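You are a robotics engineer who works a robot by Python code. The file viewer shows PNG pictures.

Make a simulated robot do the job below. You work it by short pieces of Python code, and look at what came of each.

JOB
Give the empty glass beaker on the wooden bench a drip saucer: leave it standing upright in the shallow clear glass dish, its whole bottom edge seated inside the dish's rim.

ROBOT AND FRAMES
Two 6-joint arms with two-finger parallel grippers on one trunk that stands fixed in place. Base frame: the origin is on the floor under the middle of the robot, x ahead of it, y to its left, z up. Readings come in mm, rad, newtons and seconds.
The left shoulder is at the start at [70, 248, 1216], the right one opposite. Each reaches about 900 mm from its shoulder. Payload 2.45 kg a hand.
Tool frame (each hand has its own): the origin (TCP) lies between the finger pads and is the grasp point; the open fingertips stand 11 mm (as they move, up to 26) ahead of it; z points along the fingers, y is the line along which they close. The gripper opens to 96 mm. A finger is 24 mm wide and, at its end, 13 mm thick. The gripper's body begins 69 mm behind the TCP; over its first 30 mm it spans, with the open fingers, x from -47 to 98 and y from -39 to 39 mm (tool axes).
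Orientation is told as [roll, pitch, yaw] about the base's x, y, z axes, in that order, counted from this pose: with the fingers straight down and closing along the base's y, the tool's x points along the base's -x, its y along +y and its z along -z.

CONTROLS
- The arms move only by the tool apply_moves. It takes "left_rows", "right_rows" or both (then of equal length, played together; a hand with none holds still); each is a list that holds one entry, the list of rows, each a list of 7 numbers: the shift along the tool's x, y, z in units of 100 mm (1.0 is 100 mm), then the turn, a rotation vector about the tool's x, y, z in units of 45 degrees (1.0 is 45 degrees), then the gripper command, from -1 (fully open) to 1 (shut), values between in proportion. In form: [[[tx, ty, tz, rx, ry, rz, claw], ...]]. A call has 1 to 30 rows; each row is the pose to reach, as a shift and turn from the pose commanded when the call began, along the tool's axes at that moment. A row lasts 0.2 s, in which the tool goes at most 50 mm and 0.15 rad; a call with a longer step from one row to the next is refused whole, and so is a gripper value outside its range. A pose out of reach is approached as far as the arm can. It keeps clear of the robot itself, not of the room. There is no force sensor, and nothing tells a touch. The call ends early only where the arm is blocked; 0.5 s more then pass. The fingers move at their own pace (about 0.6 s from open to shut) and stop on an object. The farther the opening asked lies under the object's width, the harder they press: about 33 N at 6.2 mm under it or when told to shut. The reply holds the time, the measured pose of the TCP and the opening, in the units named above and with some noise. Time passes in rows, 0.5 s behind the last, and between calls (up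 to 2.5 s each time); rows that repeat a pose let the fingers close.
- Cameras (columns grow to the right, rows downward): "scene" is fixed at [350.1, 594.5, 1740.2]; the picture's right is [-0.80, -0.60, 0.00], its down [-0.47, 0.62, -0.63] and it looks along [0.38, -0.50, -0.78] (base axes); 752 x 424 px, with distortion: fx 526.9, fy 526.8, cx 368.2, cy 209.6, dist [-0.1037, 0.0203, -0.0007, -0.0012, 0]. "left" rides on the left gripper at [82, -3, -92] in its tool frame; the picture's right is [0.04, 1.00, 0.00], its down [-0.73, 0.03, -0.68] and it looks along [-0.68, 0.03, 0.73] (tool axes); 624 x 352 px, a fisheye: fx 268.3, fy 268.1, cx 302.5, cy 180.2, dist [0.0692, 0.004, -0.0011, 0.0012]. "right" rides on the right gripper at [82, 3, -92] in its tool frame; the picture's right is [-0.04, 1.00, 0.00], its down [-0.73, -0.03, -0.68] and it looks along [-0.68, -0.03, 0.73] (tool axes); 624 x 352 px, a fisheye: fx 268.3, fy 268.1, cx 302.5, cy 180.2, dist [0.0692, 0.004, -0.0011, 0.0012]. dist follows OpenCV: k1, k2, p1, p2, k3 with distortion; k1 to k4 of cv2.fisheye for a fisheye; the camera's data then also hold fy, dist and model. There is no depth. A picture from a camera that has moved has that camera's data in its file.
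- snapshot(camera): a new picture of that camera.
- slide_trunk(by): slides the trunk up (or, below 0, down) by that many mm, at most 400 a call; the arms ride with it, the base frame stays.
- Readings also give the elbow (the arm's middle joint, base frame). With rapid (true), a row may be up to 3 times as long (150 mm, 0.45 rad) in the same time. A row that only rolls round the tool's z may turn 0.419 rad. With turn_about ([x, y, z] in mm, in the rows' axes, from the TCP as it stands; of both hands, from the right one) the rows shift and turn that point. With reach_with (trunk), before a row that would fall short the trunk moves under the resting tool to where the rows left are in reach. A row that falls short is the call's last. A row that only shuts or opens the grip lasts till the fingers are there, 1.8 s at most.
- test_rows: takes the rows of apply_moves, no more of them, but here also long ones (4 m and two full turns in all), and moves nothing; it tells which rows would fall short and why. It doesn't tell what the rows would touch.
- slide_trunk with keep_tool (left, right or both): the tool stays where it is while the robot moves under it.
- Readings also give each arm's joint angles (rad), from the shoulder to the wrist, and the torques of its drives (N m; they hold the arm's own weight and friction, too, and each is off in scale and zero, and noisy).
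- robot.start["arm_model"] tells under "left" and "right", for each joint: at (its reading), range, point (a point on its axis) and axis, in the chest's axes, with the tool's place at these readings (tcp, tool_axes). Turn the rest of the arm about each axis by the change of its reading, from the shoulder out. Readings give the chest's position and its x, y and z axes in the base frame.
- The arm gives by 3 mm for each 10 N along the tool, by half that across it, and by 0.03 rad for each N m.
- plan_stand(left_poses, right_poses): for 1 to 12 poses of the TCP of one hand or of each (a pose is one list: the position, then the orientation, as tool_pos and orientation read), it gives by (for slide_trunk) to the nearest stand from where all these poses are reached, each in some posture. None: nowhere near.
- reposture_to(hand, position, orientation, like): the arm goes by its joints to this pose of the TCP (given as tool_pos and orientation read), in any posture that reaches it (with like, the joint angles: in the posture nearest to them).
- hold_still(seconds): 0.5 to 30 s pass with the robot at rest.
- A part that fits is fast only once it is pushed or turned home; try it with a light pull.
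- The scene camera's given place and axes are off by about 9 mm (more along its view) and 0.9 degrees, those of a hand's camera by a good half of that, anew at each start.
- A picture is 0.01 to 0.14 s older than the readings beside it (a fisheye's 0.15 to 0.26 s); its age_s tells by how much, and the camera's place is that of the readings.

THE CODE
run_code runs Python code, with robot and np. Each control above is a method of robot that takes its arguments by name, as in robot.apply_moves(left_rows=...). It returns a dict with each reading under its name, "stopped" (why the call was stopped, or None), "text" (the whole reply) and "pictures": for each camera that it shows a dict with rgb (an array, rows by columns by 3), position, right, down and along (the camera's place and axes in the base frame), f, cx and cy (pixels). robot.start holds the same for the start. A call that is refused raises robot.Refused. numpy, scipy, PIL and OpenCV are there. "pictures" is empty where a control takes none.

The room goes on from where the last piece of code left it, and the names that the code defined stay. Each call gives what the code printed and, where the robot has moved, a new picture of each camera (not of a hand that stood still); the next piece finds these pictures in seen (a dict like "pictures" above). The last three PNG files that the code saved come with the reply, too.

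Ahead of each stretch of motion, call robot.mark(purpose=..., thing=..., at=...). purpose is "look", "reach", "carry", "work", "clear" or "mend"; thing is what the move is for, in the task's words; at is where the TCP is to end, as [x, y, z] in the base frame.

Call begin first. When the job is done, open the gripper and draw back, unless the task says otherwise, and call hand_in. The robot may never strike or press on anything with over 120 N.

Request:
begin()

```text
The code runs in /workdir/runs/start0.
time: 0.0
left_tool_pos: [681.1, 248.1, 1186.9]
left_orientation: [0.0, 0.0, -0.001]
left_finger_gap: 96.2
left_joint angles: [2.323, 0.0, 0.0, 1.019, 0.0, -1.3, 0.0]
left_joint torques: [29.19, 0.36, -0.17, -6.71, 0.31, -0.14, -0.17]
left_elbow: [368.8, 248.7, 1452.9]
right_tool_pos: [562.9, -248.0, 1189.1]
right_orientation: [0.0, 0.001, -0.002]
right_finger_gap: 95.9
right_joint angles: [2.649, 0.0, 0.0, 1.62, 0.0, -1.026, 0.0]
right_joint torques: [23.21, 1.3, 1.56, -7.69, -0.35, 0.22, -0.19]
right_elbow: [277.8, -246.8, 1531.3]
trunk travel left (down, up): [-700.0, 140.0]
chest position: [5.5, -0.0, 1215.2]
chest axes: [[1.0, 0.0, -0.0043], [0.0, 1.0, 0.0], [0.0043, 0.0, 1.0]]
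at 0 s; pictures: scene, right, left
```

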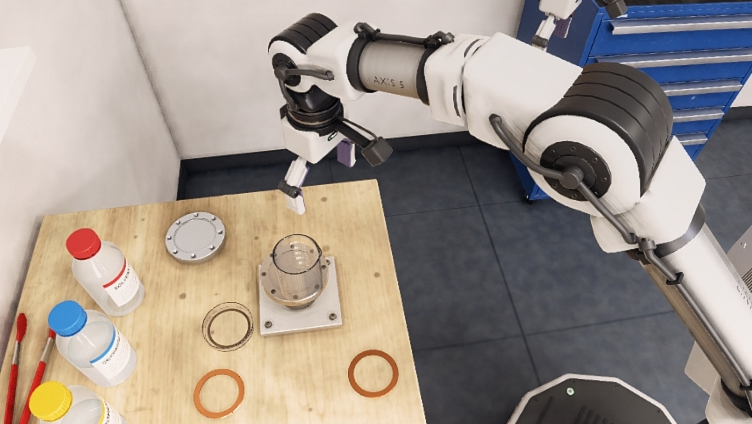

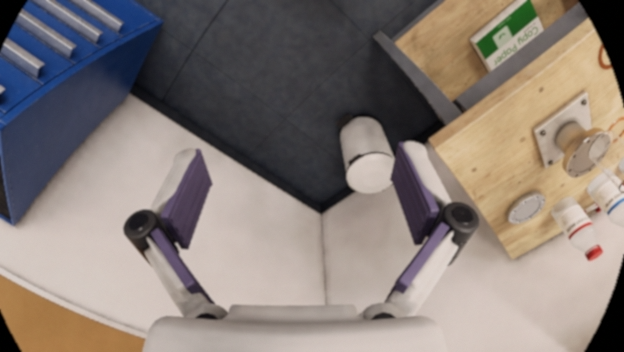

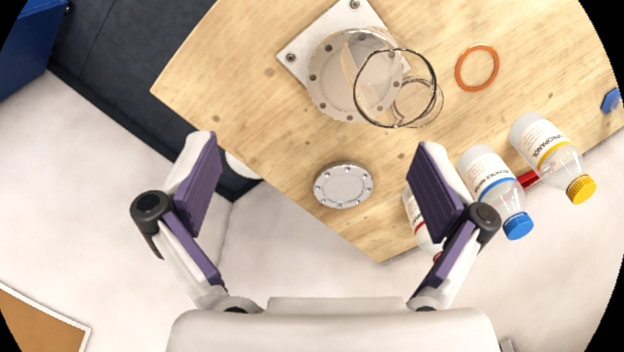

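```python
from PIL import Image
import cv2, json
S=robot.start
print(S.keys())
P=S['pictures']
for k,v in P.items():
    print(k,{a:(b if a!='rgb' else b.shape) for a,b in v.items()})
print(S['arm_model'])
def crop(p,box,s,name):
    im=Image.fromarray(p['rgb']).crop(box); im=im.resize((im.width*s,im.height*s),Image.BICUBIC); im.save(name)
crop(P['scene'],(180,210,380,370),6,'a.png')
crop(P['left'],(260,0,480,160),6,'b.png')
crop(P['right'],(480,70,624,240),6,'c.png')
```

```text
dict_keys(['stopped', 'text', 'time', 'left_tool_pos', 'left_orientation', 'left_finger_gap', 'left_joint angles', 'left_joint torques', 'left_elbow', 'right_tool_pos', 'right_orientation', 'right_finger_gap', 'right_joint angles', 'right_joint torques', 'right_elbow', 'trunk travel left (down, up)', 'chest position', 'chest axes', 'pictures', 'arm_model'])
scene {'position': array([ 350.1,  594.5, 1740.2]), 'right': array([-0.7971, -0.6038,  0.    ]), 'down': array([-0.4694,  0.6198, -0.6289]), 'along': array([ 0.3797, -0.5013, -0.7775]), 'f': 526.9, 'cx': 368.2, 'cy': 209.6, 'fy': 526.8, 'dist': array([-0.1037,  0.0203, -0.0007, -0.0012,  0.    ]), 'model': 'radial', 'age_s': 0.035, 'rgb': (424, 752, 3)}
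right {'position': array([ 481.4, -246. , 1280.4]), 'right': array([ 0.0403,  0.9992, -0.0016]), 'down': array([ 0.7342, -0.0285,  0.6783]), 'along': array([ 0.6778, -0.0286, -0.7348]), 'f': 268.3, 'cx': 302.5, 'cy': 180.2, 'fy': 268.1, 'dist': array([ 0.0692,  0.004 , -0.0011,  0.0012]), 'model': 'fisheye', 'age_s': 0.226, 'rgb': (352, 624, 3)}
left {'position': array([ 598.2,  245.2, 1279.1]), 'right': array([-4.010e-02,  9.992e-01,  9.000e-04]), 'down': array([0.7341, 0.0289, 0.6785]), 'along': array([ 0.6779,  0.0279, -0.7347]), 'f': 268.3, 'cx': 302.5, 'cy': 180.2, 'fy': 268.1, 'dist': array([ 0.0692,  0.004 , -0.0011,  0.0012]), 'model': 'fisheye', 'age_s': 0.206, 'rgb': (352, 624, 3)}
{'left': {'at': [2.32216, 0.0, 0.0, 1.01857, 0.0007, -1.30027, -0.0007], 'range': [[-1.15192, 2.96706], [-0.40143, 2.56563], [0.0, 0.0], [0.03491, 2.51327], [-2.86234, 2.86234], [-2.00713, 2.00713], [-3.00197, 3.00197]], 'point': [[64.7, 175.9, 0.5], [64.7, 248.2, 0.5], [146.8, 248.2, 77.9], [359.5, 248.2, 235.7], [463.7, 248.3, 239.8], [668.1, 248.3, 184.8], [668.5, 248.2, 129.8]], 'axis': [[0.0, -1.0, 0.0], [-0.6858, 0.0, 0.7278], [0.0, 0.0, 0.0], [-0.0001, 1.0, 0.0], [-0.9657, 0.0, 0.2598], [0.0002, -1.0, 0.0007], [-0.0078, 0.0007, 1.0]], 'slides': [False, False, False, False, False, False, False], 'tcp': [669.7, 248.1, -21.8], 'tool_axes': [[-1.0, 0.0004, -0.0078], [0.0004, 1.0, -0.0007], [0.0078, -0.0007, -1.0]]}, 'right': {'at': [2.64889, 0.00017, 0.0, 1.61932, -0.00017, -1.0259, 0.0], 'range': [[-1.15192, 2.96706], [-0.40143, 2.56563], [0.0, 0.0], [0.03491, 2.51327], [-2.86234, 2.86234], [-2.00713, 2.00713], [-3.00197, 3.00197]], 'point': [[64.7, -175.9, 0.5], [64.7, -248.2, 0.5], [117.6, -248.3, 100.1], [268.4, -248.3, 317.8], [369.9, -248.3, 293.5], [551.7, -248.3, 185.2], [552.1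, -248.3, 130.2]], 'axis': [[0.0, -1.0, 0.0], [0.8831, 0.0, -0.4693], [0.0, 0.0, 0.0], [0.0, 1.0, 0.0001], [0.8592, 0.0, -0.5116], [0.0, -1.0, 0.0], [0.0078, 0.0, -1.0]], 'slides': [False, False, False, False, False, False, False], 'tcp': [553.3, -248.3, -21.4], 'tool_axes': [[-1.0, 0.0, -0.0078], [0.0, 1.0, 0.0], [0.0078, 0.0, -1.0]]}}
at 0 s; pictures: a.png, b.png, c.png
```

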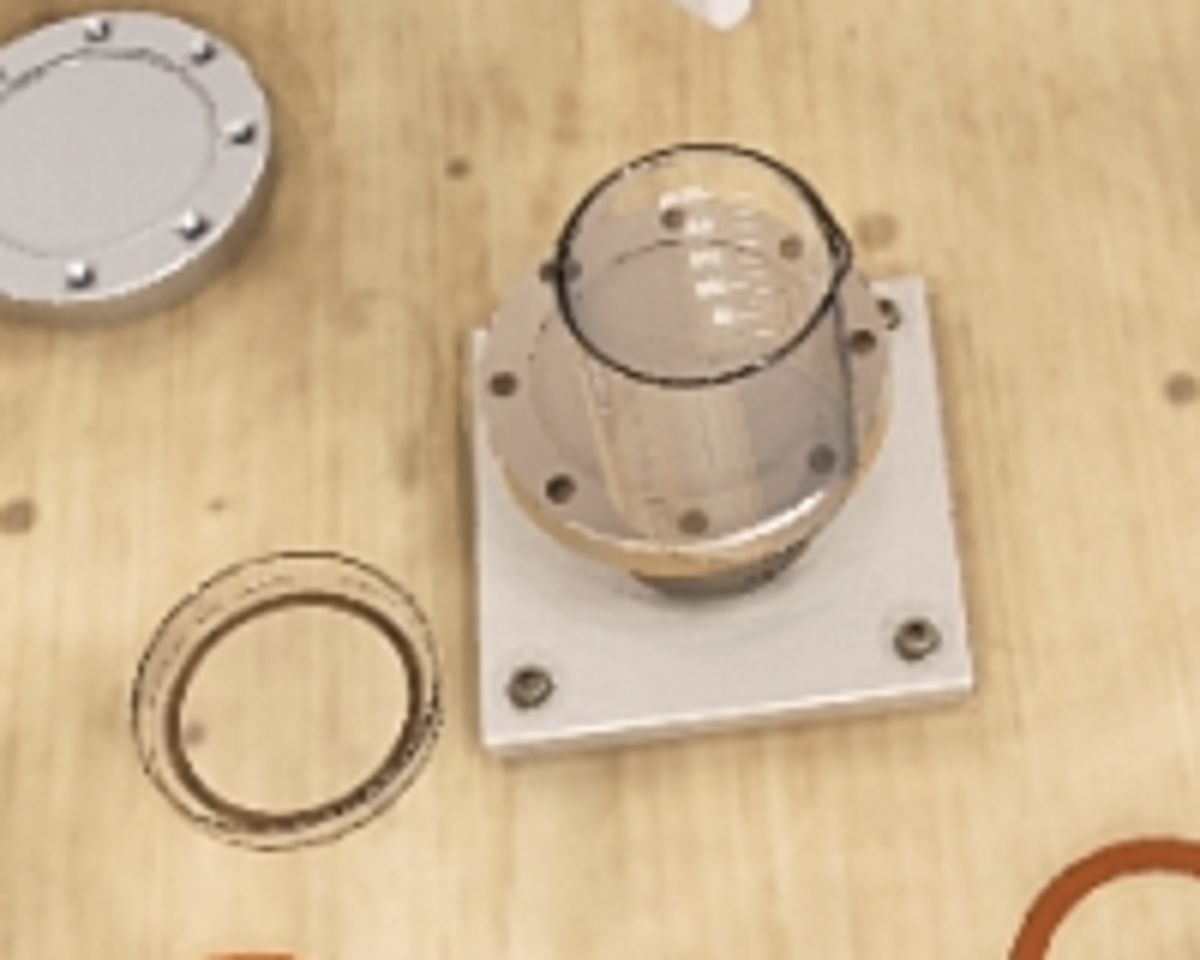

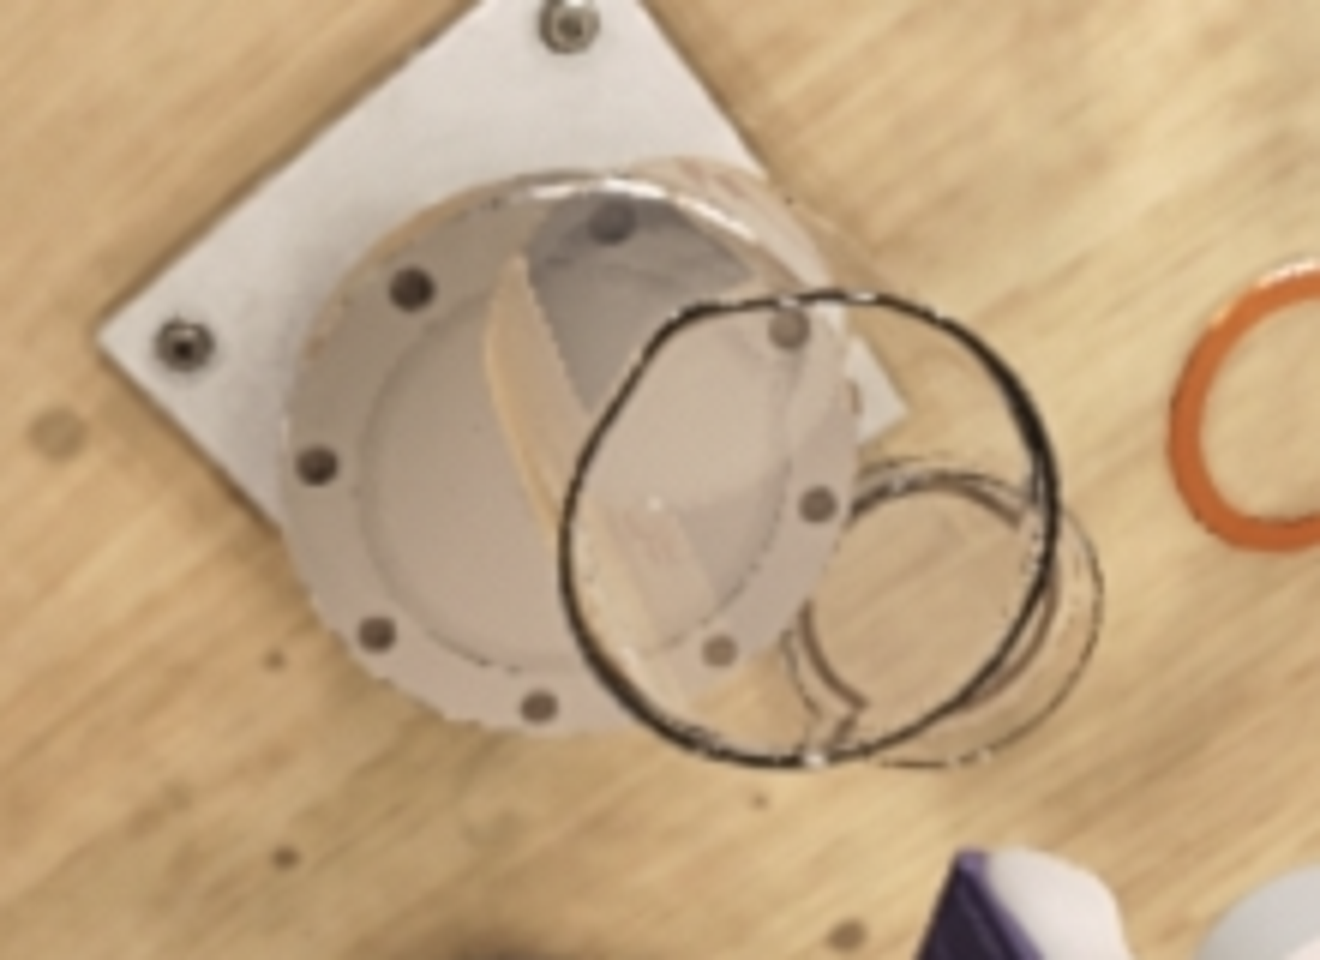

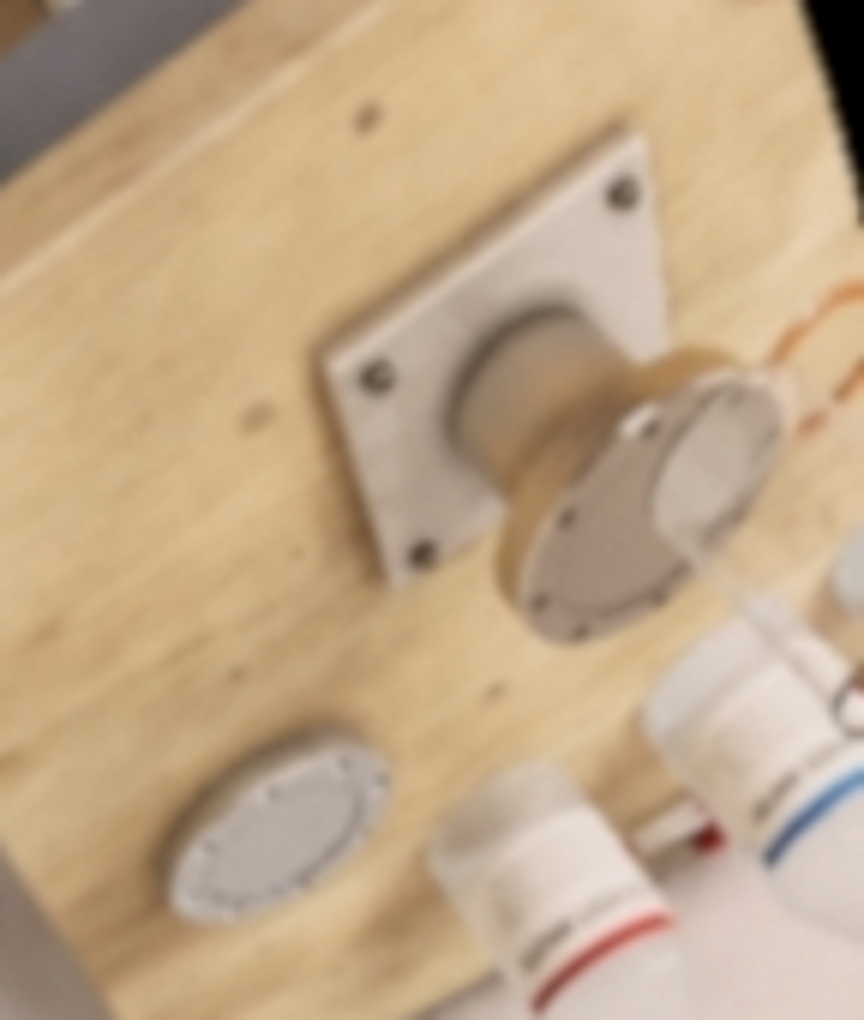

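```python
from scipy.optimize import least_squares
from scipy.spatial.transform import Rotation as R
def camR(p): 
    M=np.array([p['right'],p['down'],p['along']]); u,s,vt=np.linalg.svd(M); return u@vt
def K(p): return np.array([[p['f'],0,p['cx']],[0,p['fy'],p['cy']],[0,0,1.]])
def ray(p,uv):
    uv=np.array(uv,float).reshape(-1,1,2)
    if p['model']=='fisheye': n=cv2.fisheye.undistortPoints(uv,K(p),np.array(p['dist'],float))
    else: n=cv2.undistortPointsIter(uv,K(p),np.array(p['dist'],float),None,None,(3,100,1e-9))
    n=n.reshape(-1,2); d=np.c_[n,np.ones(len(n))]@camR(p); d/=np.linalg.norm(d,axis=1)[:,None]
    return d
def proj(p,X):
    X=np.array(X,float).reshape(-1,3); c=(X-p['position'])@camR(p).T
    if p['model']=='fisheye':
        r=np.hypot(c[:,0],c[:,1]); th=np.arctan2(r,c[:,2]); k=p['dist']
        td=th*(1+k[0]*th**2+k[1]*th**4+k[2]*th**6+k[3]*th**8)
        return np.c_[p['f']*td*c[:,0]/r+p['cx'],p['fy']*td*c[:,1]/r+p['cy']]
    return cv2.projectPoints(c,np.zeros(3),np.zeros(3),K(p),np.array(p['dist'],float))[0].reshape(-1,2)
def tri(obs):
    A=np.zeros((3,3));b=np.zeros(3)
    for p,uv in obs:
        d=ray(p,uv)[0];M=np.eye(3)-np.outer(d,d);A+=M;b+=M@p['position']
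    X=np.linalg.solve(A,b)
    return X,[np.round(proj(p,X)[0]-uv,1) for p,uv in obs]
def onz(p,uv,z):
    d=ray(p,uv);return p['position']+d*((z-p['position'][2])/d[:,2])[:,None]
sc,L,Rr=P['scene'],P['left'],P['right']
def A(x,y): return np.array([180+(x+.5)/6-.5,210+(y+.5)/6-.5])
def B(x,y): return np.array([260+(x+.5)/6-.5,(y+.5)/6-.5])
def C(x,y): return np.array([480+(x+.5)/6-.5,70+(y+.5)/6-.5])
np.set_printoptions(precision=1,suppress=True)
print('screw',tri([(sc,A(885,314)),(L,B(184,347)),(Rr,C(376,377))]))
print('screw2',tri([(sc,A(916,639)),(L,B(568,26)),(Rr,C(622,191))]))
print('knot',tri([(sc,A(875,231)),(L,B(56,433)),(Rr,C(257,417))]))
print('knot2',tri([(sc,A(458,167)),(L,B(286,858)),(Rr,C(237,673))]))
print('knot3',tri([(sc,A(16,516)),(L,B(848,935))]))
print('corner',tri([(sc,(377,179.5)),(L,(150,91)),(Rr,(428,140))]))
print('hole',tri([(sc,A(861,342)),(L,B(411,289))]))
print('hole',tri([(sc,A(792,246)),(L,B(317,466))]))
print('hole',tri([(sc,A(673,216)),(L,B(377,634))]))
print('hole',tri([(sc,A(550,271)),(L,B(539,707))]))
print('hole',tri([(sc,A(503,384)),(L,B(719,652))]))
print('hole',tri([(sc,A(559,488)),(L,B(817,505))]))
print('hole',tri([(sc,A(693,522)),(L,B(789,330))]))
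print('hole',tri([(sc,A(822,460)),(L,B(612,224))]))
print('spout',tri([(sc,A(848,255)),(L,B(678,318))]))
print('rimc',tri([(sc,A(698,264)),(L,B(812,530))]))
print('dish',tri([(sc,A(287,700)),(L,B(942,612))]))
crop(sc,(190,290,265,360),14,'a.png')
crop(L,(370,60,460,140),12,'b.png')
```

```text
screw (array([717.3, 223. , 918.7]), [array([3.8, 9.8]), array([-7.9,  6.5]), array([1.9, 4.6])])
screw2 (array([639.5, 300.6, 920.9]), [array([4.7, 9.1]), array([-8.4,  5.2]), array([2.5, 5.4])])
knot (array([745.7, 193.2, 903.1]), [array([4.4, 9.8]), array([-6.3,  7. ]), array([1.3, 4.6])])
knot2 (array([870.7, 256.3, 901. ]), [array([ 3.8, 10.1]), array([-4.9,  5.2]), array([0.5, 4.4])])
knot3 (array([877.9, 428.4, 923.7]), [array([4.7, 5.9]), array([-1.1,  7.5])])
corner (array([776.8, -17.2, 882.4]), [array([ 4.8, 11.6]), array([-4.9,  4.2]), array([-0.5,  9.3])])
hole (array([ 670.8,  274.2, 1036.4]), [array([5.7, 2.3]), array([ 3. , 10.2])])
hole (array([ 704.2,  261.7, 1033. ]), [array([6.4, 3.6]), array([ 2.4, 11.9])])
hole (array([ 738.8,  273.1, 1026.5]), [array([6. , 4.9]), array([ 0.7, 11.8])])
hole (array([ 756.3,  305. , 1019.7]), [array([5.9, 5.5]), array([-0.1, 11.6])])
hole (array([ 742.2,  338.1, 1018.7]), [array([6.1, 5.2]), array([ 0.1, 11.4])])
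hole (array([ 710. ,  350.8, 1018.4]), [array([6.1, 4.2]), array([ 0.8, 10.8])])
hole (array([ 675.6,  337.5, 1023. ]), [array([5.6, 2.9]), array([1.6, 9.7])])
hole (array([ 659.5,  304.7, 1028.8]), [array([5.5, 2.2]), array([2.6, 9.6])])
spout (array([ 651.5,  293.6, 1115.2]), [array([6.2, 3.1]), array([ 3.1, 15.5])])
rimc (array([ 679.4,  315.9, 1108.1]), [array([6.8, 4.9]), array([ 1. , 16.6])])
dish (array([765. , 420.5, 937.6]), [array([5.5, 4.4]), array([0.1, 7.9])])
at 0 s; pictures: a.png, b.png
```

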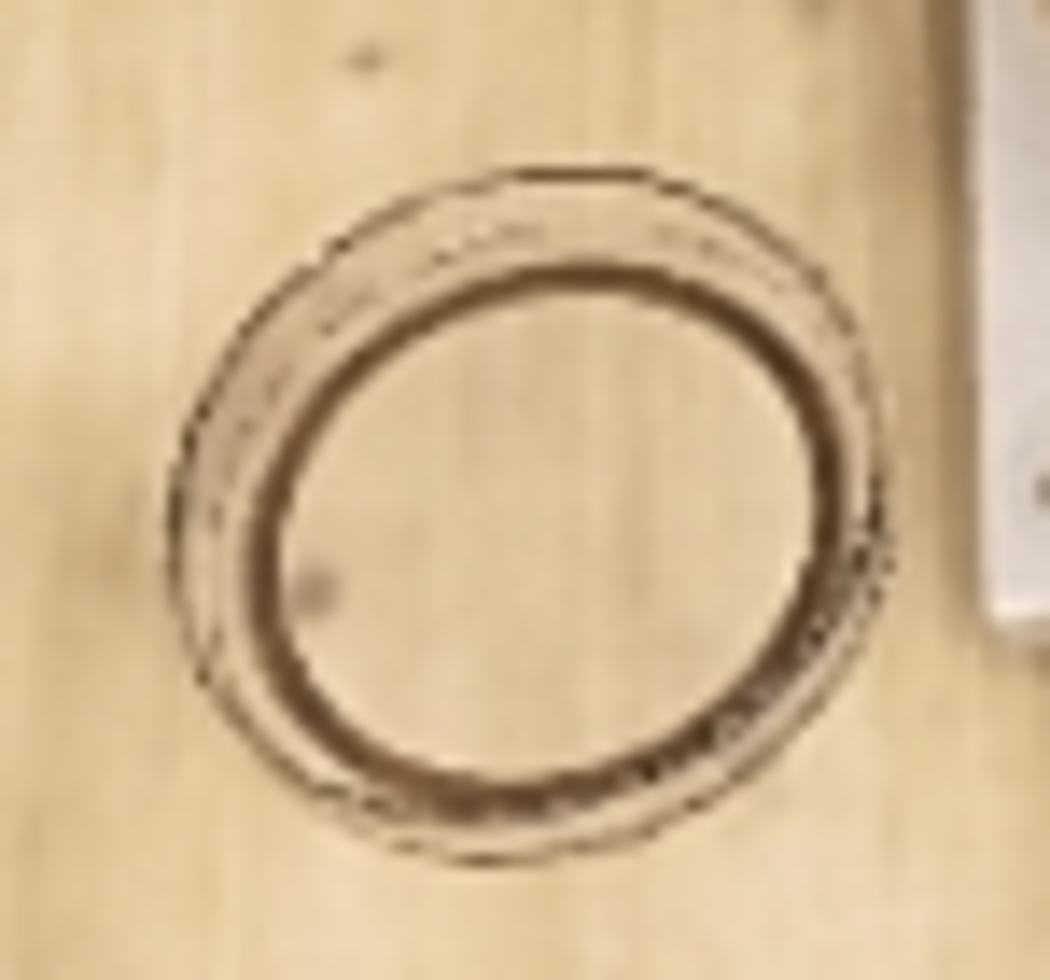

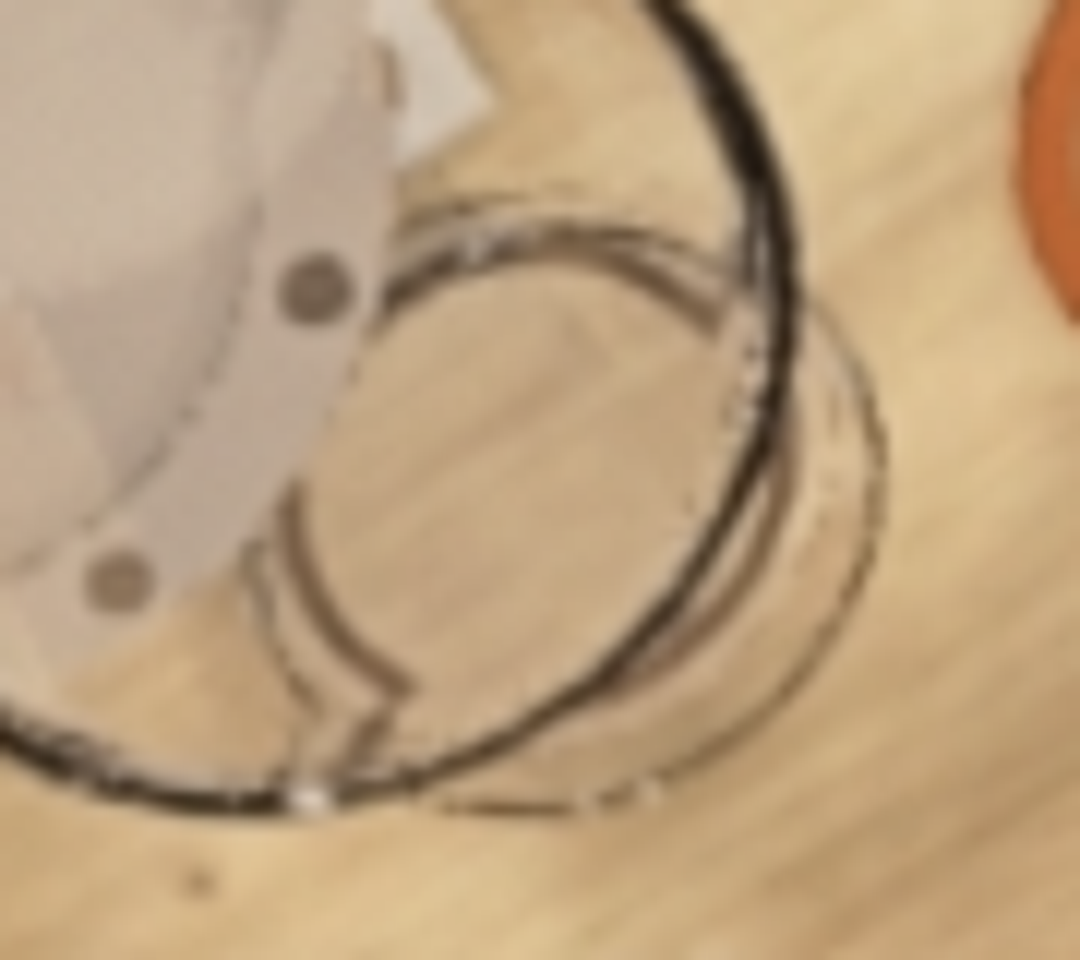

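```python
crop(sc,(0,160,430,424),3,'a.png')
crop(L,(140,0,624,280),3,'b.png')
crop(Rr,(400,0,624,280),4,'c.png')
```

```text
at 0 s; pictures: a.png, b.png, c.png
```

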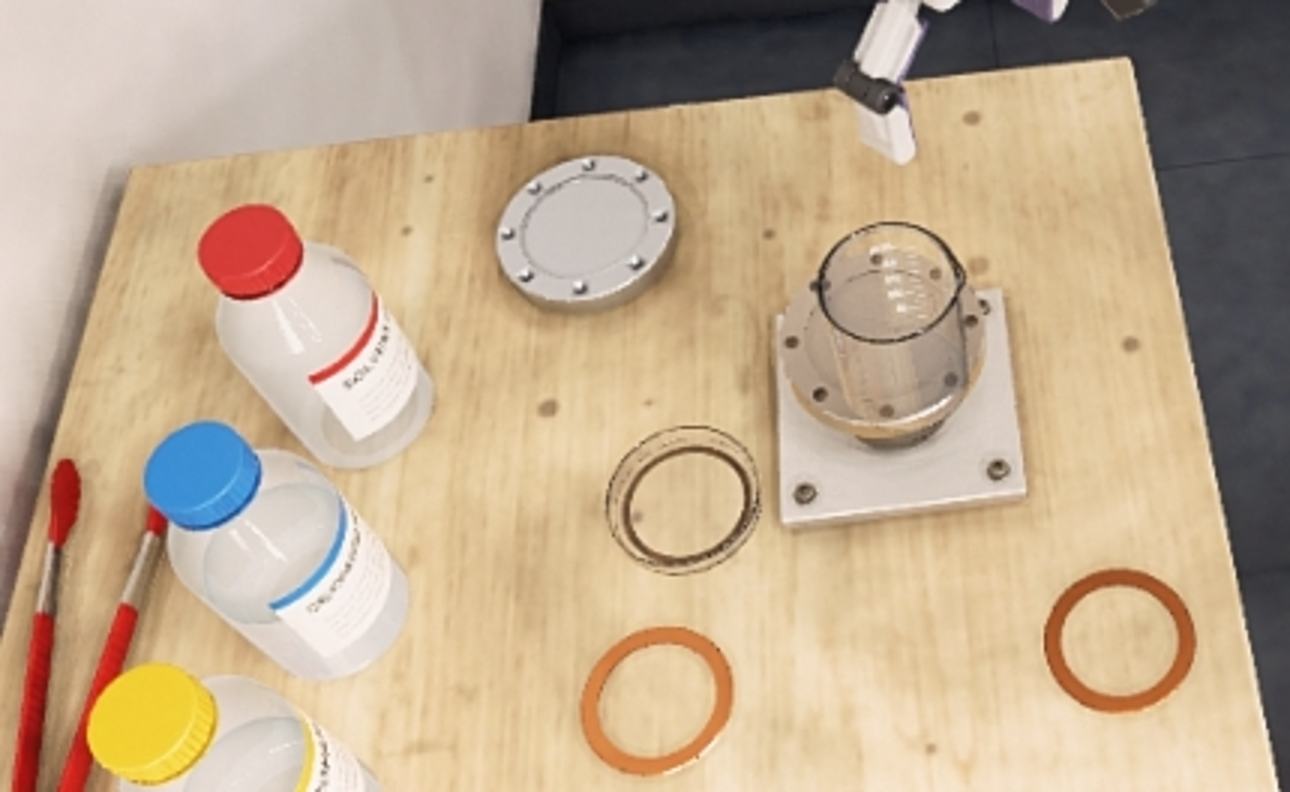

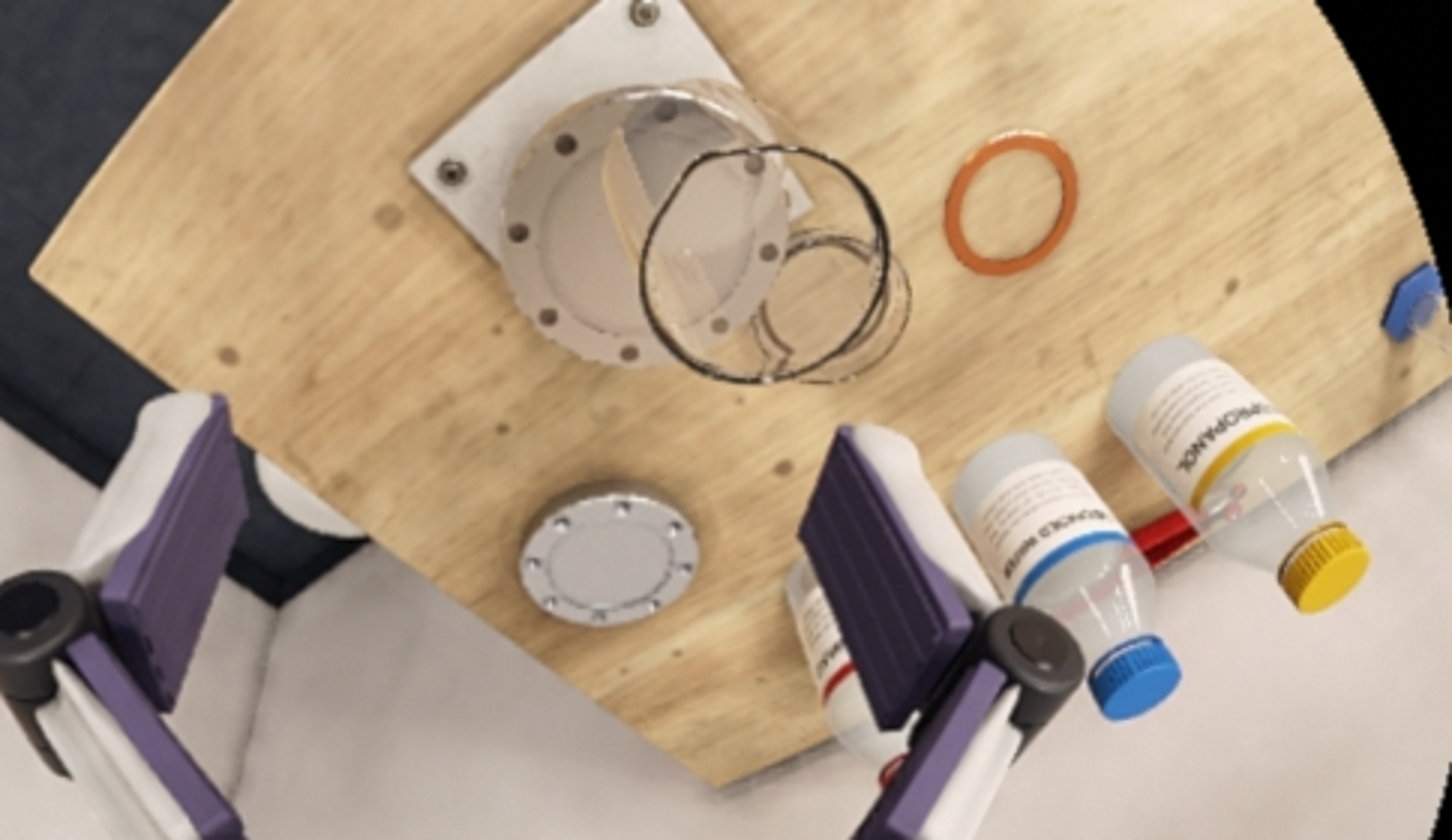

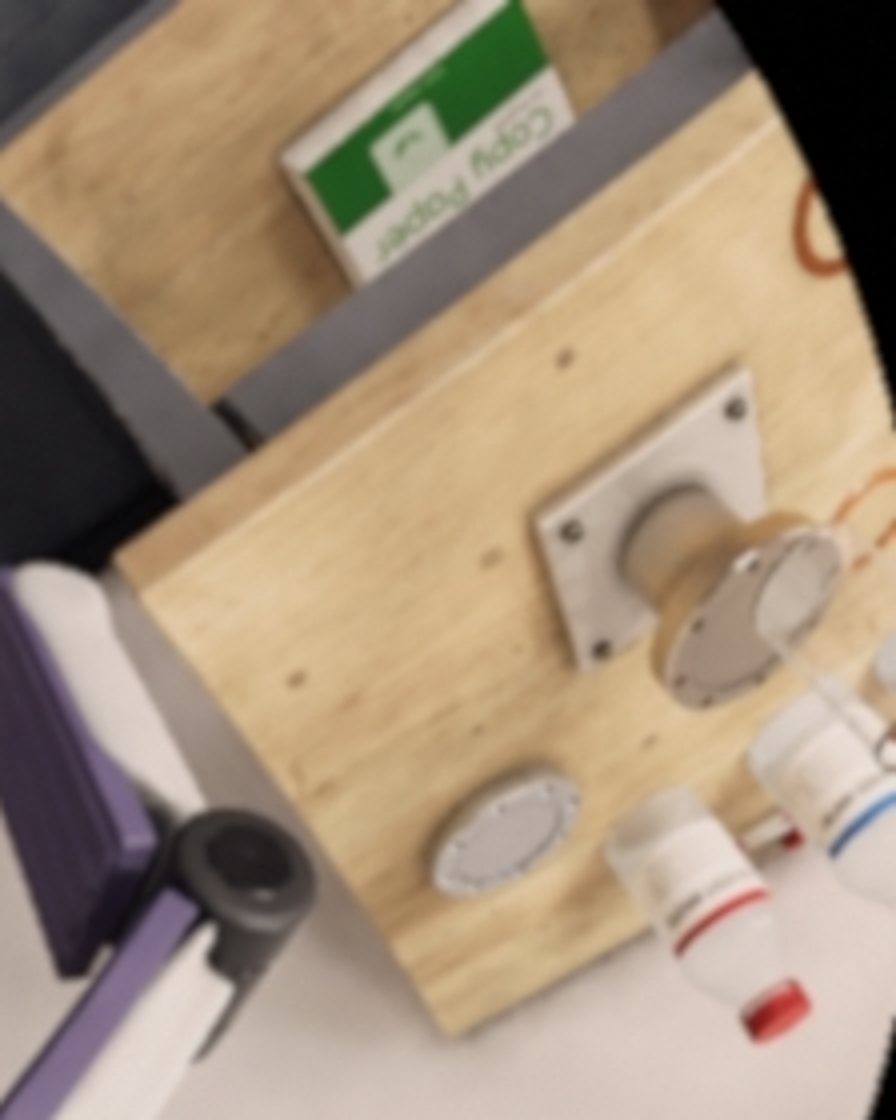

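```python
def mk(x0,y0,s): return lambda x,y: np.array([x0+(x+.5)/s-.5,y0+(y+.5)/s-.5])
A3,B3,C4=mk(0,160,3),mk(140,0,3),mk(400,0,4)
pts=[ # (group, {cam:uv})
('scr',dict(s=A(885,314),l=B(184,347),r=C(376,377))),
('scr',dict(s=A(916,639),l=B(568,26),r=C(622,191))),
('b',dict(s=A(875,231),l=B(56,433),r=C(257,417))),
('b',dict(s=A(458,167),l=B(286,858),r=C(237,673))),
('b',dict(s=A(16,516),l=B(848,935),r=C(493,692))),
('b',dict(s=A(216,505),l=B(760,801))),
('b',dict(s=A3(1129,58),l=B3(29,272),r=C4(141,595))),
('b',dict(s=A3(133,168),l=B3(720,789),r=C4(451,1036))),
('b',dict(s=A3(972,118),l=B3(228,355),r=C4(296,680))),
('b',dict(s=A3(1131,344),r=C4(565,358))),
('b',dict(s=A3(406,231),l=B3(677,653))),
('b',dict(s=A3(429,178),l=B3(624,670))),
('g',dict(s=A3(657,700),l=B3(1012,203))),
('h',dict(s=A(861,342),l=B(411,289),r=C(650,428))),
('h',dict(s=A(792,246),l=B(317,466),r=C(568,517))),
('h',dict(s=A(673,216),l=B(377,634),r=C(540,602))),
('h',dict(s=A(550,271),l=B(539,707),r=C(579,633))),
('h',dict(s=A(503,384),l=B(719,652),r=C(659,598))),
('h',dict(s=A(559,488),l=B(817,505))),
('cap',dict(s=A3(198,465),l=B3(1140,686))),
('cap',dict(s=A3(146,714),l=B3(1332,578))),
('cap',dict(s=A3(248,243),r=C4(779,1020))),
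]
cams0=dict(s=sc,l=L,r=Rr)
def adj(p,v):
    q=dict(p); M=camR(p); M2=R.from_rotvec(v[3:]).as_matrix()@M
    q['position']=p['position']+v[:3]@M; q['right'],q['down'],q['along']=M2; return q
groups=sorted(set(g for g,_ in pts))
X0=np.array([tri([(cams0[c],uv) for c,uv in o.items()])[0] for g,o in pts])
sig=dict(s=np.r_[5,5,8,[.0105]*3],l=np.r_[3,3,4,[.006]*3],r=np.r_[3,3,4,[.006]*3])
def unpack(x):
    cs={c:adj(cams0[c],x[6*i:6*i+6]) for i,c in enumerate('slr')}
    zs=dict(zip(groups,x[18:18+len(groups)])); XY=x[18+len(groups):].reshape(-1,2)
    return cs,zs,np.array([[*XY[i],zs[g]] for i,(g,o) in enumerate(pts)])
def res(x):
    cs,zs,X=unpack(x); r=[x[6*i:6*i+6]/sig[c] for i,c in enumerate('slr')]
    for (g,o),Xi in zip(pts,X):
        for c,uv in o.items(): r.append((proj(cs[c],Xi)[0]-uv)/(1.5 if g=='cap' else .5))
    return np.concatenate(r)
x0=np.r_[np.zeros(18),[np.mean([X0[i,2] for i,(g,o) in enumerate(pts) if g==gg]) for gg in groups],X0[:,:2].ravel()]
sol=least_squares(res,x0,loss='soft_l1',x_scale='jac')
cs,zs,X=unpack(sol.x)
for i,c in enumerate('slr'): print(c,sol.x[6*i:6*i+3],np.degrees(sol.x[6*i+3:6*i+6]).round(2).tolist())
print(zs)
for (g,o),Xi in zip(pts,X): print(g,Xi,[(c,proj(cs[c],Xi)[0]-uv) for c,uv in o.items()])
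```

```text
s [ 1.5 15.6 -4.3] [0.68, -0.58, -0.18]
l [-3.6  4.2  1.9] [-0.4, 0.16, 0.54]
r [ 1.2 -1.1 -1.1] [0.28, -0.14, 0.04]
{'b': np.float64(895.3035029579297), 'cap': np.float64(1074.6128275124647), 'g': np.float64(895.6840106261316), 'h': np.float64(983.4908401641902), 'scr': np.float64(909.6554860642605)}
scr [712.6 226.6 909.7] [('s', array([-1. ,  0.2])), ('l', array([-0.4, -0.2])), ('r', array([ 0., -0.]))]
scr [634.3 305.8 909.7] [('s', array([-0.2,  0. ])), ('l', array([-0.1, -0.3])), ('r', array([0.1, 0.5]))]
b [740.2 195.9 895.3] [('s', array([ 0.2, -0. ])), ('l', array([0.2, 0.1])), ('r', array([-0.1, -0.1]))]
b [864.5 258.9 895.3] [('s', array([-0. ,  0.2])), ('l', array([-0. , -0.2])), ('r', array([-0.2,  0.3]))]
b [881.9 433.8 895.3] [('s', array([0., 0.])), ('l', array([0. , 0.1])), ('r', array([-0.1, -0.1]))]
b [836.2 393.7 895.3] [('s', array([ 0. , -0.1])), ('l', array([ 0.1, -0. ]))]
b [766.8  -5.6 895.3] [('s', array([ 0.3, -0.1])), ('l', array([-0.1,  0. ])), ('r', array([0.3, 0.2]))]
b [1258.8  488.9  895.3] [('s', array([-0.1,  0.1])), ('l', array([-0.3, -0.6])), ('r', array([-0. ,  0.3]))]
b [821.  103.9 895.3] [('s', array([ 0. , -0.1])), ('l', array([0. , 0.2])), ('r', array([ 0.1, -0.3]))]
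b [627.4 184.8 895.3] [('s', array([-0.2,  0.1])), ('r', array([-0.2, -0.2]))]
b [1059.4  402.8  895.3] [('s', array([ 0.1, -0.3])), ('l', array([ 0.3, -0.1]))]
b [1081.8  365.3  895.3] [('s', array([ 0.2, -0.1])), ('l', array([0.2, 0.2]))]
g [698.1 518.9 895.7] [('s', array([0.2, 0.1])), ('l', array([0. , 0.2]))]
h [677.7 270.6 983.5] [('s', array([-0.1,  0. ])), ('l', array([-0., -0.])), ('r', array([-0. , -0.1]))]
h [713.4 256.3 983.5] [('s', array([ 0.6, -0.3])), ('l', array([0.4, 0.1])), ('r', array([-0. ,  0.1]))]
h [748.5 270.3 983.5] [('s', array([-0.3, -0.1])), ('l', array([-0. , -0.1])), ('r', array([-0.1, -0.1]))]
h [763.3 305.6 983.5] [('s', array([-0.1,  0.1])), ('l', array([-0.1, -0. ])), ('r', array([ 0. , -0.1]))]
h [747.7 341.3 983.5] [('s', array([-0. ,  0.3])), ('l', array([-0.3,  0.2])), ('r', array([ 0.3, -0.1]))]
h [713.  355.3 983.5] [('s', array([ 0.3, -0.1])), ('l', array([0.1, 0.1]))]
cap [ 875.9  595.2 1074.6] [('s', array([0.2, 0.2])), ('l', array([0.1, 0.5]))]
cap [ 792.1  681.1 1074.6] [('s', array([-0.1,  0.1])), ('l', array([-0.4, -0.4]))]
cap [ 967.2  502.9 1074.6] [('s', array([-0. , -0.2])), ('r', array([ 0.4, -0. ]))]
at 0 s; pictures: none, as the robot has not moved
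```

```python
from scipy.ndimage import map_coordinates
def circ(c,r,n=120):
    t=np.linspace(0,2*np.pi,n,endpoint=False); return np.c_[c[0]+r*np.cos(t),c[1]+r*np.sin(t),np.full(n,c[2])]
def fitcirc(obs,x0,fixz=None):
    def f(x):
        z=x[2] if fixz is None else fixz
        r=[np.hypot(*(onz(p,uv,z)[:,:2]-x[:2]).T)-x[3] for p,uv in obs]
        if fixz is not None: r.append([x[2]-fixz])
        return np.concatenate(r)
    s=least_squares(f,x0,loss='soft_l1',f_scale=.7); return s.x,np.round(s.fun,1)
def draw(p,curves,box,s,name):
    im=np.array(Image.fromarray(p['rgb']).crop(box).resize(((box[2]-box[0])*s,(box[3]-box[1])*s),Image.BICUBIC))
    cols=[(255,0,0),(0,200,0),(0,0,255),(255,0,255),(0,200,200),(255,255,0)]
    for i,Xc in enumerate(curves):
        for u in (proj(p,Xc)-box[:2]+.5)*s-.5: cv2.circle(im,(int(round(u[0])),int(round(u[1]))),1,cols[i%6],-1)
    Image.fromarray(im).save(name)
rs=[A(*q) for q in [(700,146),(640,160),(590,200),(562,260),(575,325),(620,368),(690,384),(760,366),(815,320),(805,195),(760,157)]]
rl=[B(*q) for q in [(850,295),(940,320),(1010,385),(1050,480),(1040,590),(980,688),(890,745),(780,764),(680,735),(600,660),(566,560),(578,478)]]
bk,r=fitcirc([(cs['s'],rs),(cs['l'],rl)],[680,315,1080,35]);print('beaker rim',bk,r)
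D14=mk(190,290,14);E12=mk(370,60,12)
ds=[D14(*q) for q in [(570,173),(400,208),(270,305),(195,425),(172,540),(205,680),(310,788),(490,860),(640,835),(760,760),(885,560),(865,370),(810,270),(690,192)]]
dl=[E12(*q) for q in [(880,470),(860,590),(780,700),(660,785),(520,810),(850,360)]]
dish,r=fitcirc([(cs['s'],ds),(cs['l'],dl)],[770,425,915,45]);print('dish',dish,r)
ks=[D14(*q) for q in [(580,277),(430,318),(320,410),(264,560),(290,690),(380,778),(500,803),(650,768),(770,672),(828,520),(800,385),(700,302)]]
kl=[E12(*q) for q in [(540,250),(690,305),(790,450),(750,580),(650,670),(370,665),(290,520),(390,305)]]
ring,r=fitcirc([(cs['s'],ks),(cs['l'],kl)],[770,425,900,35]);print('ring',ring,r)
ring2,r=fitcirc([(cs['s'],ks)],[770,425,900,35],895.3);print('ring',ring2)
cur=[circ(bk,bk[3]),circ([bk[0],bk[1],983.5],bk[3]-2),circ(dish,dish[3]),circ([dish[0],dish[1],895.3],dish[3]),circ(ring,ring[3])]
draw(cs['s'],cur,(180,210,380,370),6,'a.png');draw(cs['l'],cur,(260,0,480,160),6,'b.png');draw(cs['r'],cur,(480,70,624,240),6,'c.png')
print('spout',onz(cs['s'],A(848,255),bk[2]),onz(cs['l'],B(678,318),bk[2]))
```

```text
beaker rim [ 682.8  319.9 1079.1   34.7] [ 0.5  0.1 -1.5 -1.8 -1.2  0.   0.9  0.9  0.8 -1.5  0.1 -0.2 -0.5 -1.2
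 -0.7  0.4  1.5  1.3  0.8 -0.2 -0.5  0.2  0.3]
dish [767.9 427.4 906.6  45.2] [ 0.2  0.9  0.1 -0.7 -1.3 -1.7 -1.7  1.9  2.8  2.1  0.4 -2.  -1.  -0.2
 -1.5  0.5  0.7  1.6  0.7 -3.3]
ring [768.6 427.2 896.   35.5] [ 0.2 -0.2 -0.3 -0.7 -0.   0.6  0.2  0.1  0.1 -0.2  0.4  0.1 -1.5 -4.7
 -0.   0.8  0.2 -0.6  0.3  0.6]
ring [768.7 427.  895.3  35.5]
spout [[ 653.4  295.5 1079.1]] [[ 654.2  295.  1079.1]]
at 0 s; pictures: a.png, b.png, c.png
```

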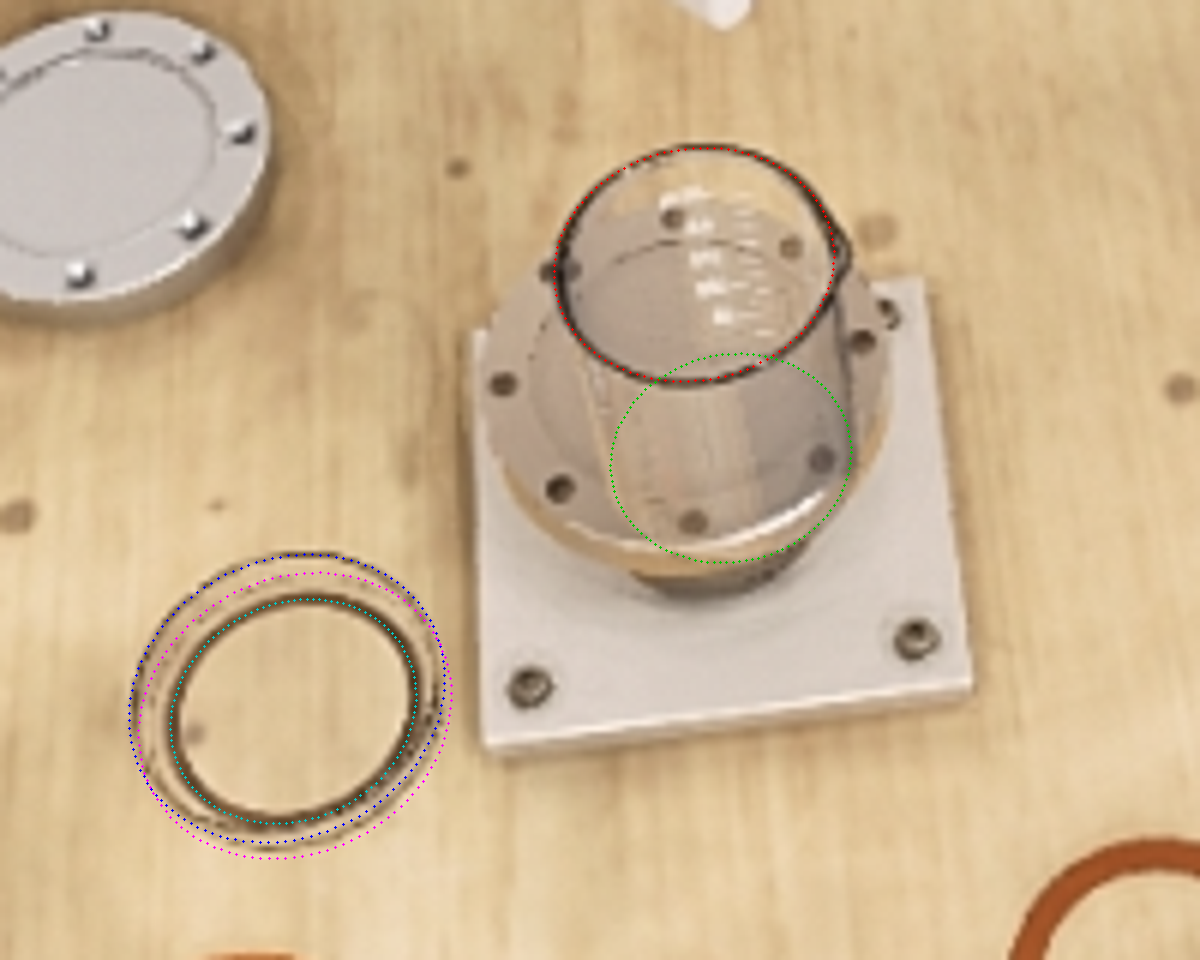

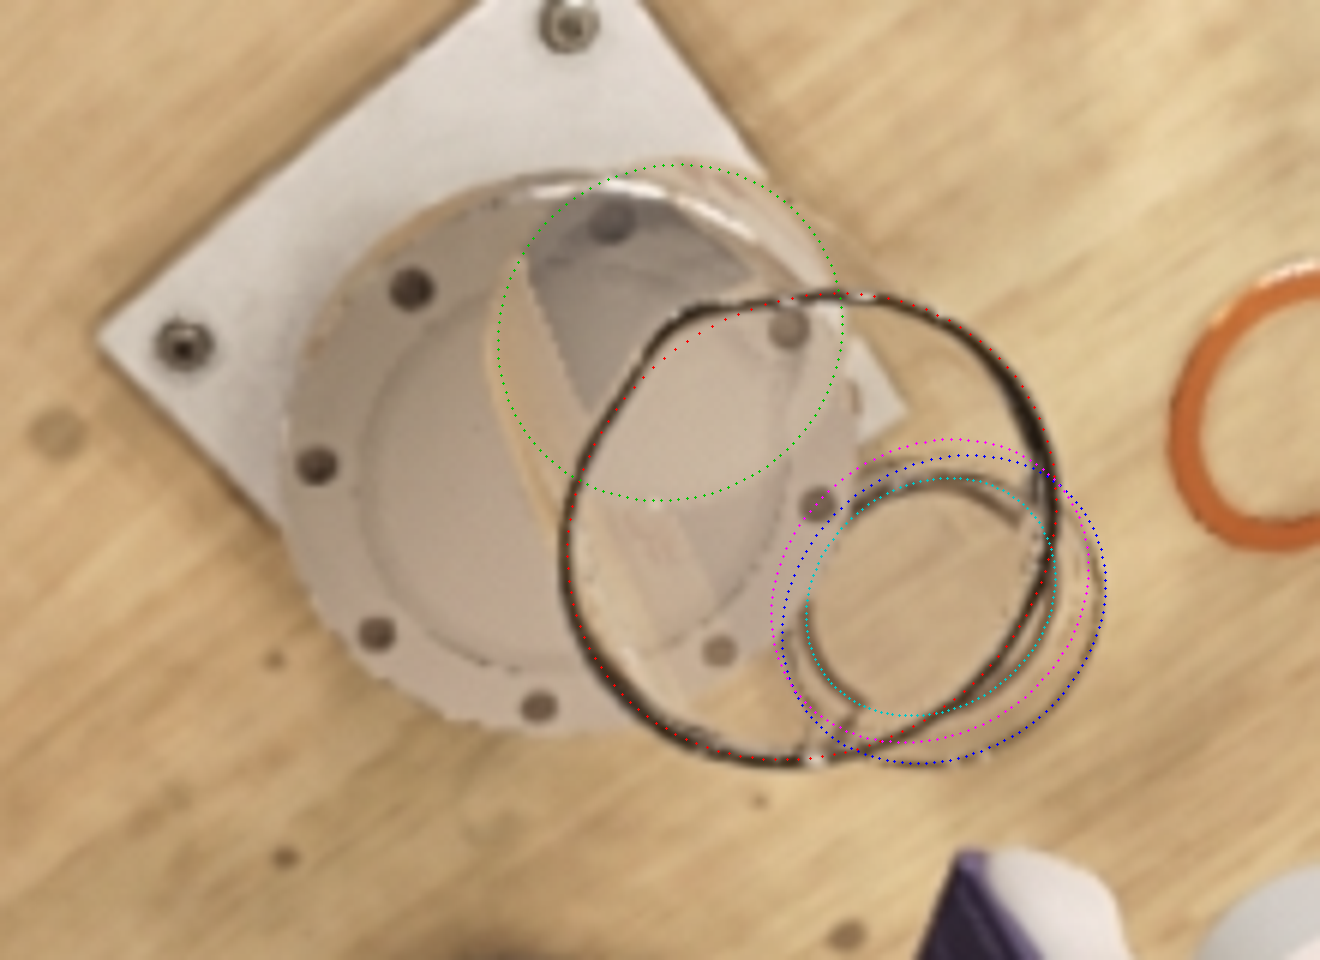

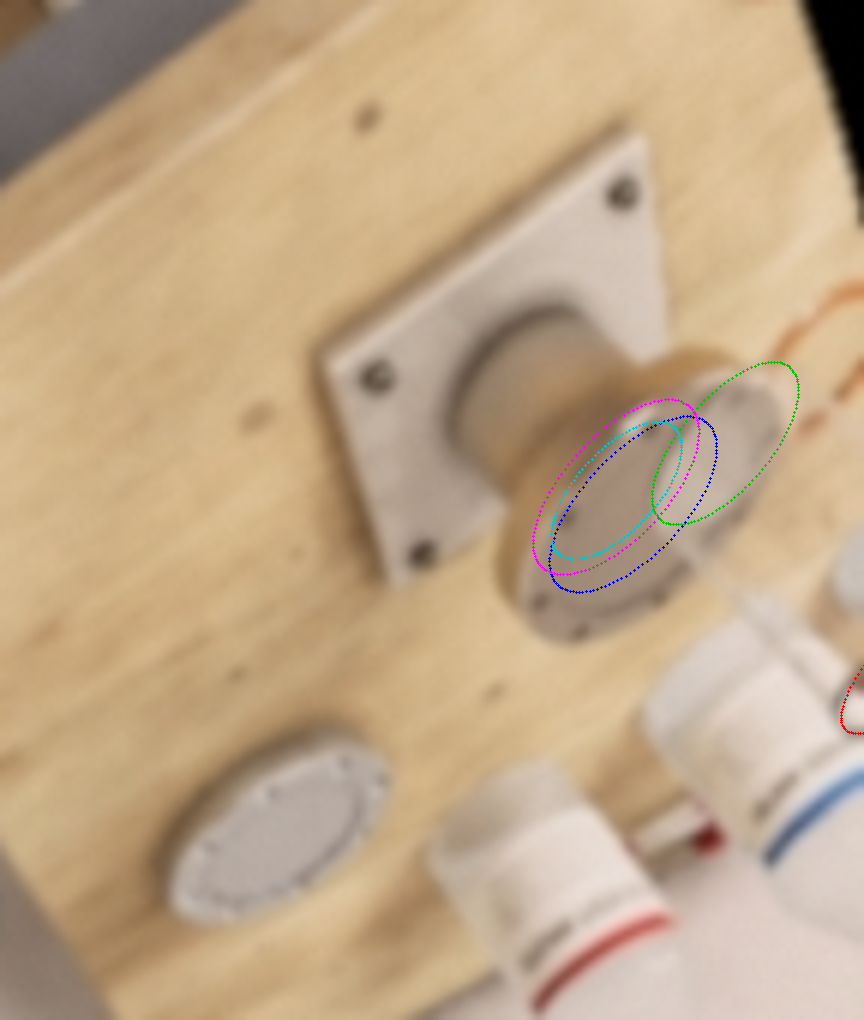

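```python
R0=np.diag([-1.,1,-1])
def Rt(o): return R.from_euler('xyz',o).as_matrix()@R0
def ori(M): return R.from_matrix(M@R0.T).as_euler('xyz')
def pose(rep,h='left'): return np.array(rep[h+'_tool_pos'],float),Rt(rep[h+'_orientation'])
p0,M0=pose(S)
print(M0.T@(L['position']-p0), (camR(L)@M0).round(3).tolist())
crop(L,(120,120,260,320),5,'a.png');crop(L,(380,120,520,320),5,'b.png')
def Mof(yaw,tilt): return Rt([0,-np.radians(tilt),np.radians(yaw)])
print(Mof(20,20).round(2).tolist())
def row(pc,Mc,p,M,g): return [*(Mc.T@(np.array(p)-pc)/100),*(R.from_matrix(Mc.T@M).as_rotvec()/(np.pi/4)),g]
for tilt in (0,15,20,25):
    M=Mof(20,tilt)
    rows=[row(p0,M0,q,M,-1) for q in [(660,312,1123),(683,320,1057),(683,320,1085),(740,420,1085),(768,427,1000),(768,427,972)]]
    print(tilt,robot.test_rows(left_rows=[rows])['text'])
# dish two circles
top_s=[D14(*q) for q in [(570,173),(400,208),(270,305),(195,425),(172,540),(205,680),(310,788),(810,270),(690,192),(660,770),(790,670),(860,560)]]
bot_s=[D14(*q) for q in [(490,860),(640,835),(760,760),(410,848),(215,520),(270,390),(345,305),(440,258),(520,232),(710,245)]]
print('top',fitcirc([(cs['s'],top_s),(cs['l'],dl[:5])],[770,425,912,45]))
print('bot',fitcirc([(cs['s'],bot_s)],[770,425,912,45],897))
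fl=[B(*q) for q in [(283,460),(310,600),(420,705),(560,738),(700,700),(830,590),(858,430),(330,320),(450,210)]]
print('flange',fitcirc([(cs['l'],fl)],[713,306,983,60],983.5))
```

```text
[ 82.9  -3.  -92.2] [[0.041, 0.999, -0.001], [-0.734, 0.03, -0.678], [-0.678, 0.029, 0.735]]
[[-0.88, -0.34, 0.32], [-0.32, 0.94, 0.12], [-0.34, 0.0, -0.94]]
0 left hand would fall short: row 4, 5, 6 (row 4: the arm is stretched; short by 5.0 mm and 0.0 rad; no clear posture reaches the last pose from here; it does with the tool turned by [0.175, -0.489, 0.0] rad about the base axes; with reach_with the robot looks for a place from which the rows are in reach)
15 every row is in reach
20 every row is in reach
25 every row is in reach
top (array([768.3, 427.2, 909.7,  43.5]), array([-0.2,  0.3, -0.3, -0.6, -0.5,  0.1,  1. ,  0.1, -0.1, -0.3, -0.1,
        0.4, -0.9,  0.3, -0. ,  0.8,  0.1]))
bot (array([767.7, 427.1, 897. ,  42.9]), array([ 0.2,  0.2, -0.4,  0.1, -0.8, -0.1,  0.9, -0.1,  0.1, -0.1,  0. ]))
flange (array([713. , 306.1, 983.5,  57.4]), array([-0.7,  0.1,  0. ,  0.3, -0.5,  1.4, -1.2, -0.2,  1.1,  0. ]))
at 0 s; pictures: scene, a.png, b.png
```

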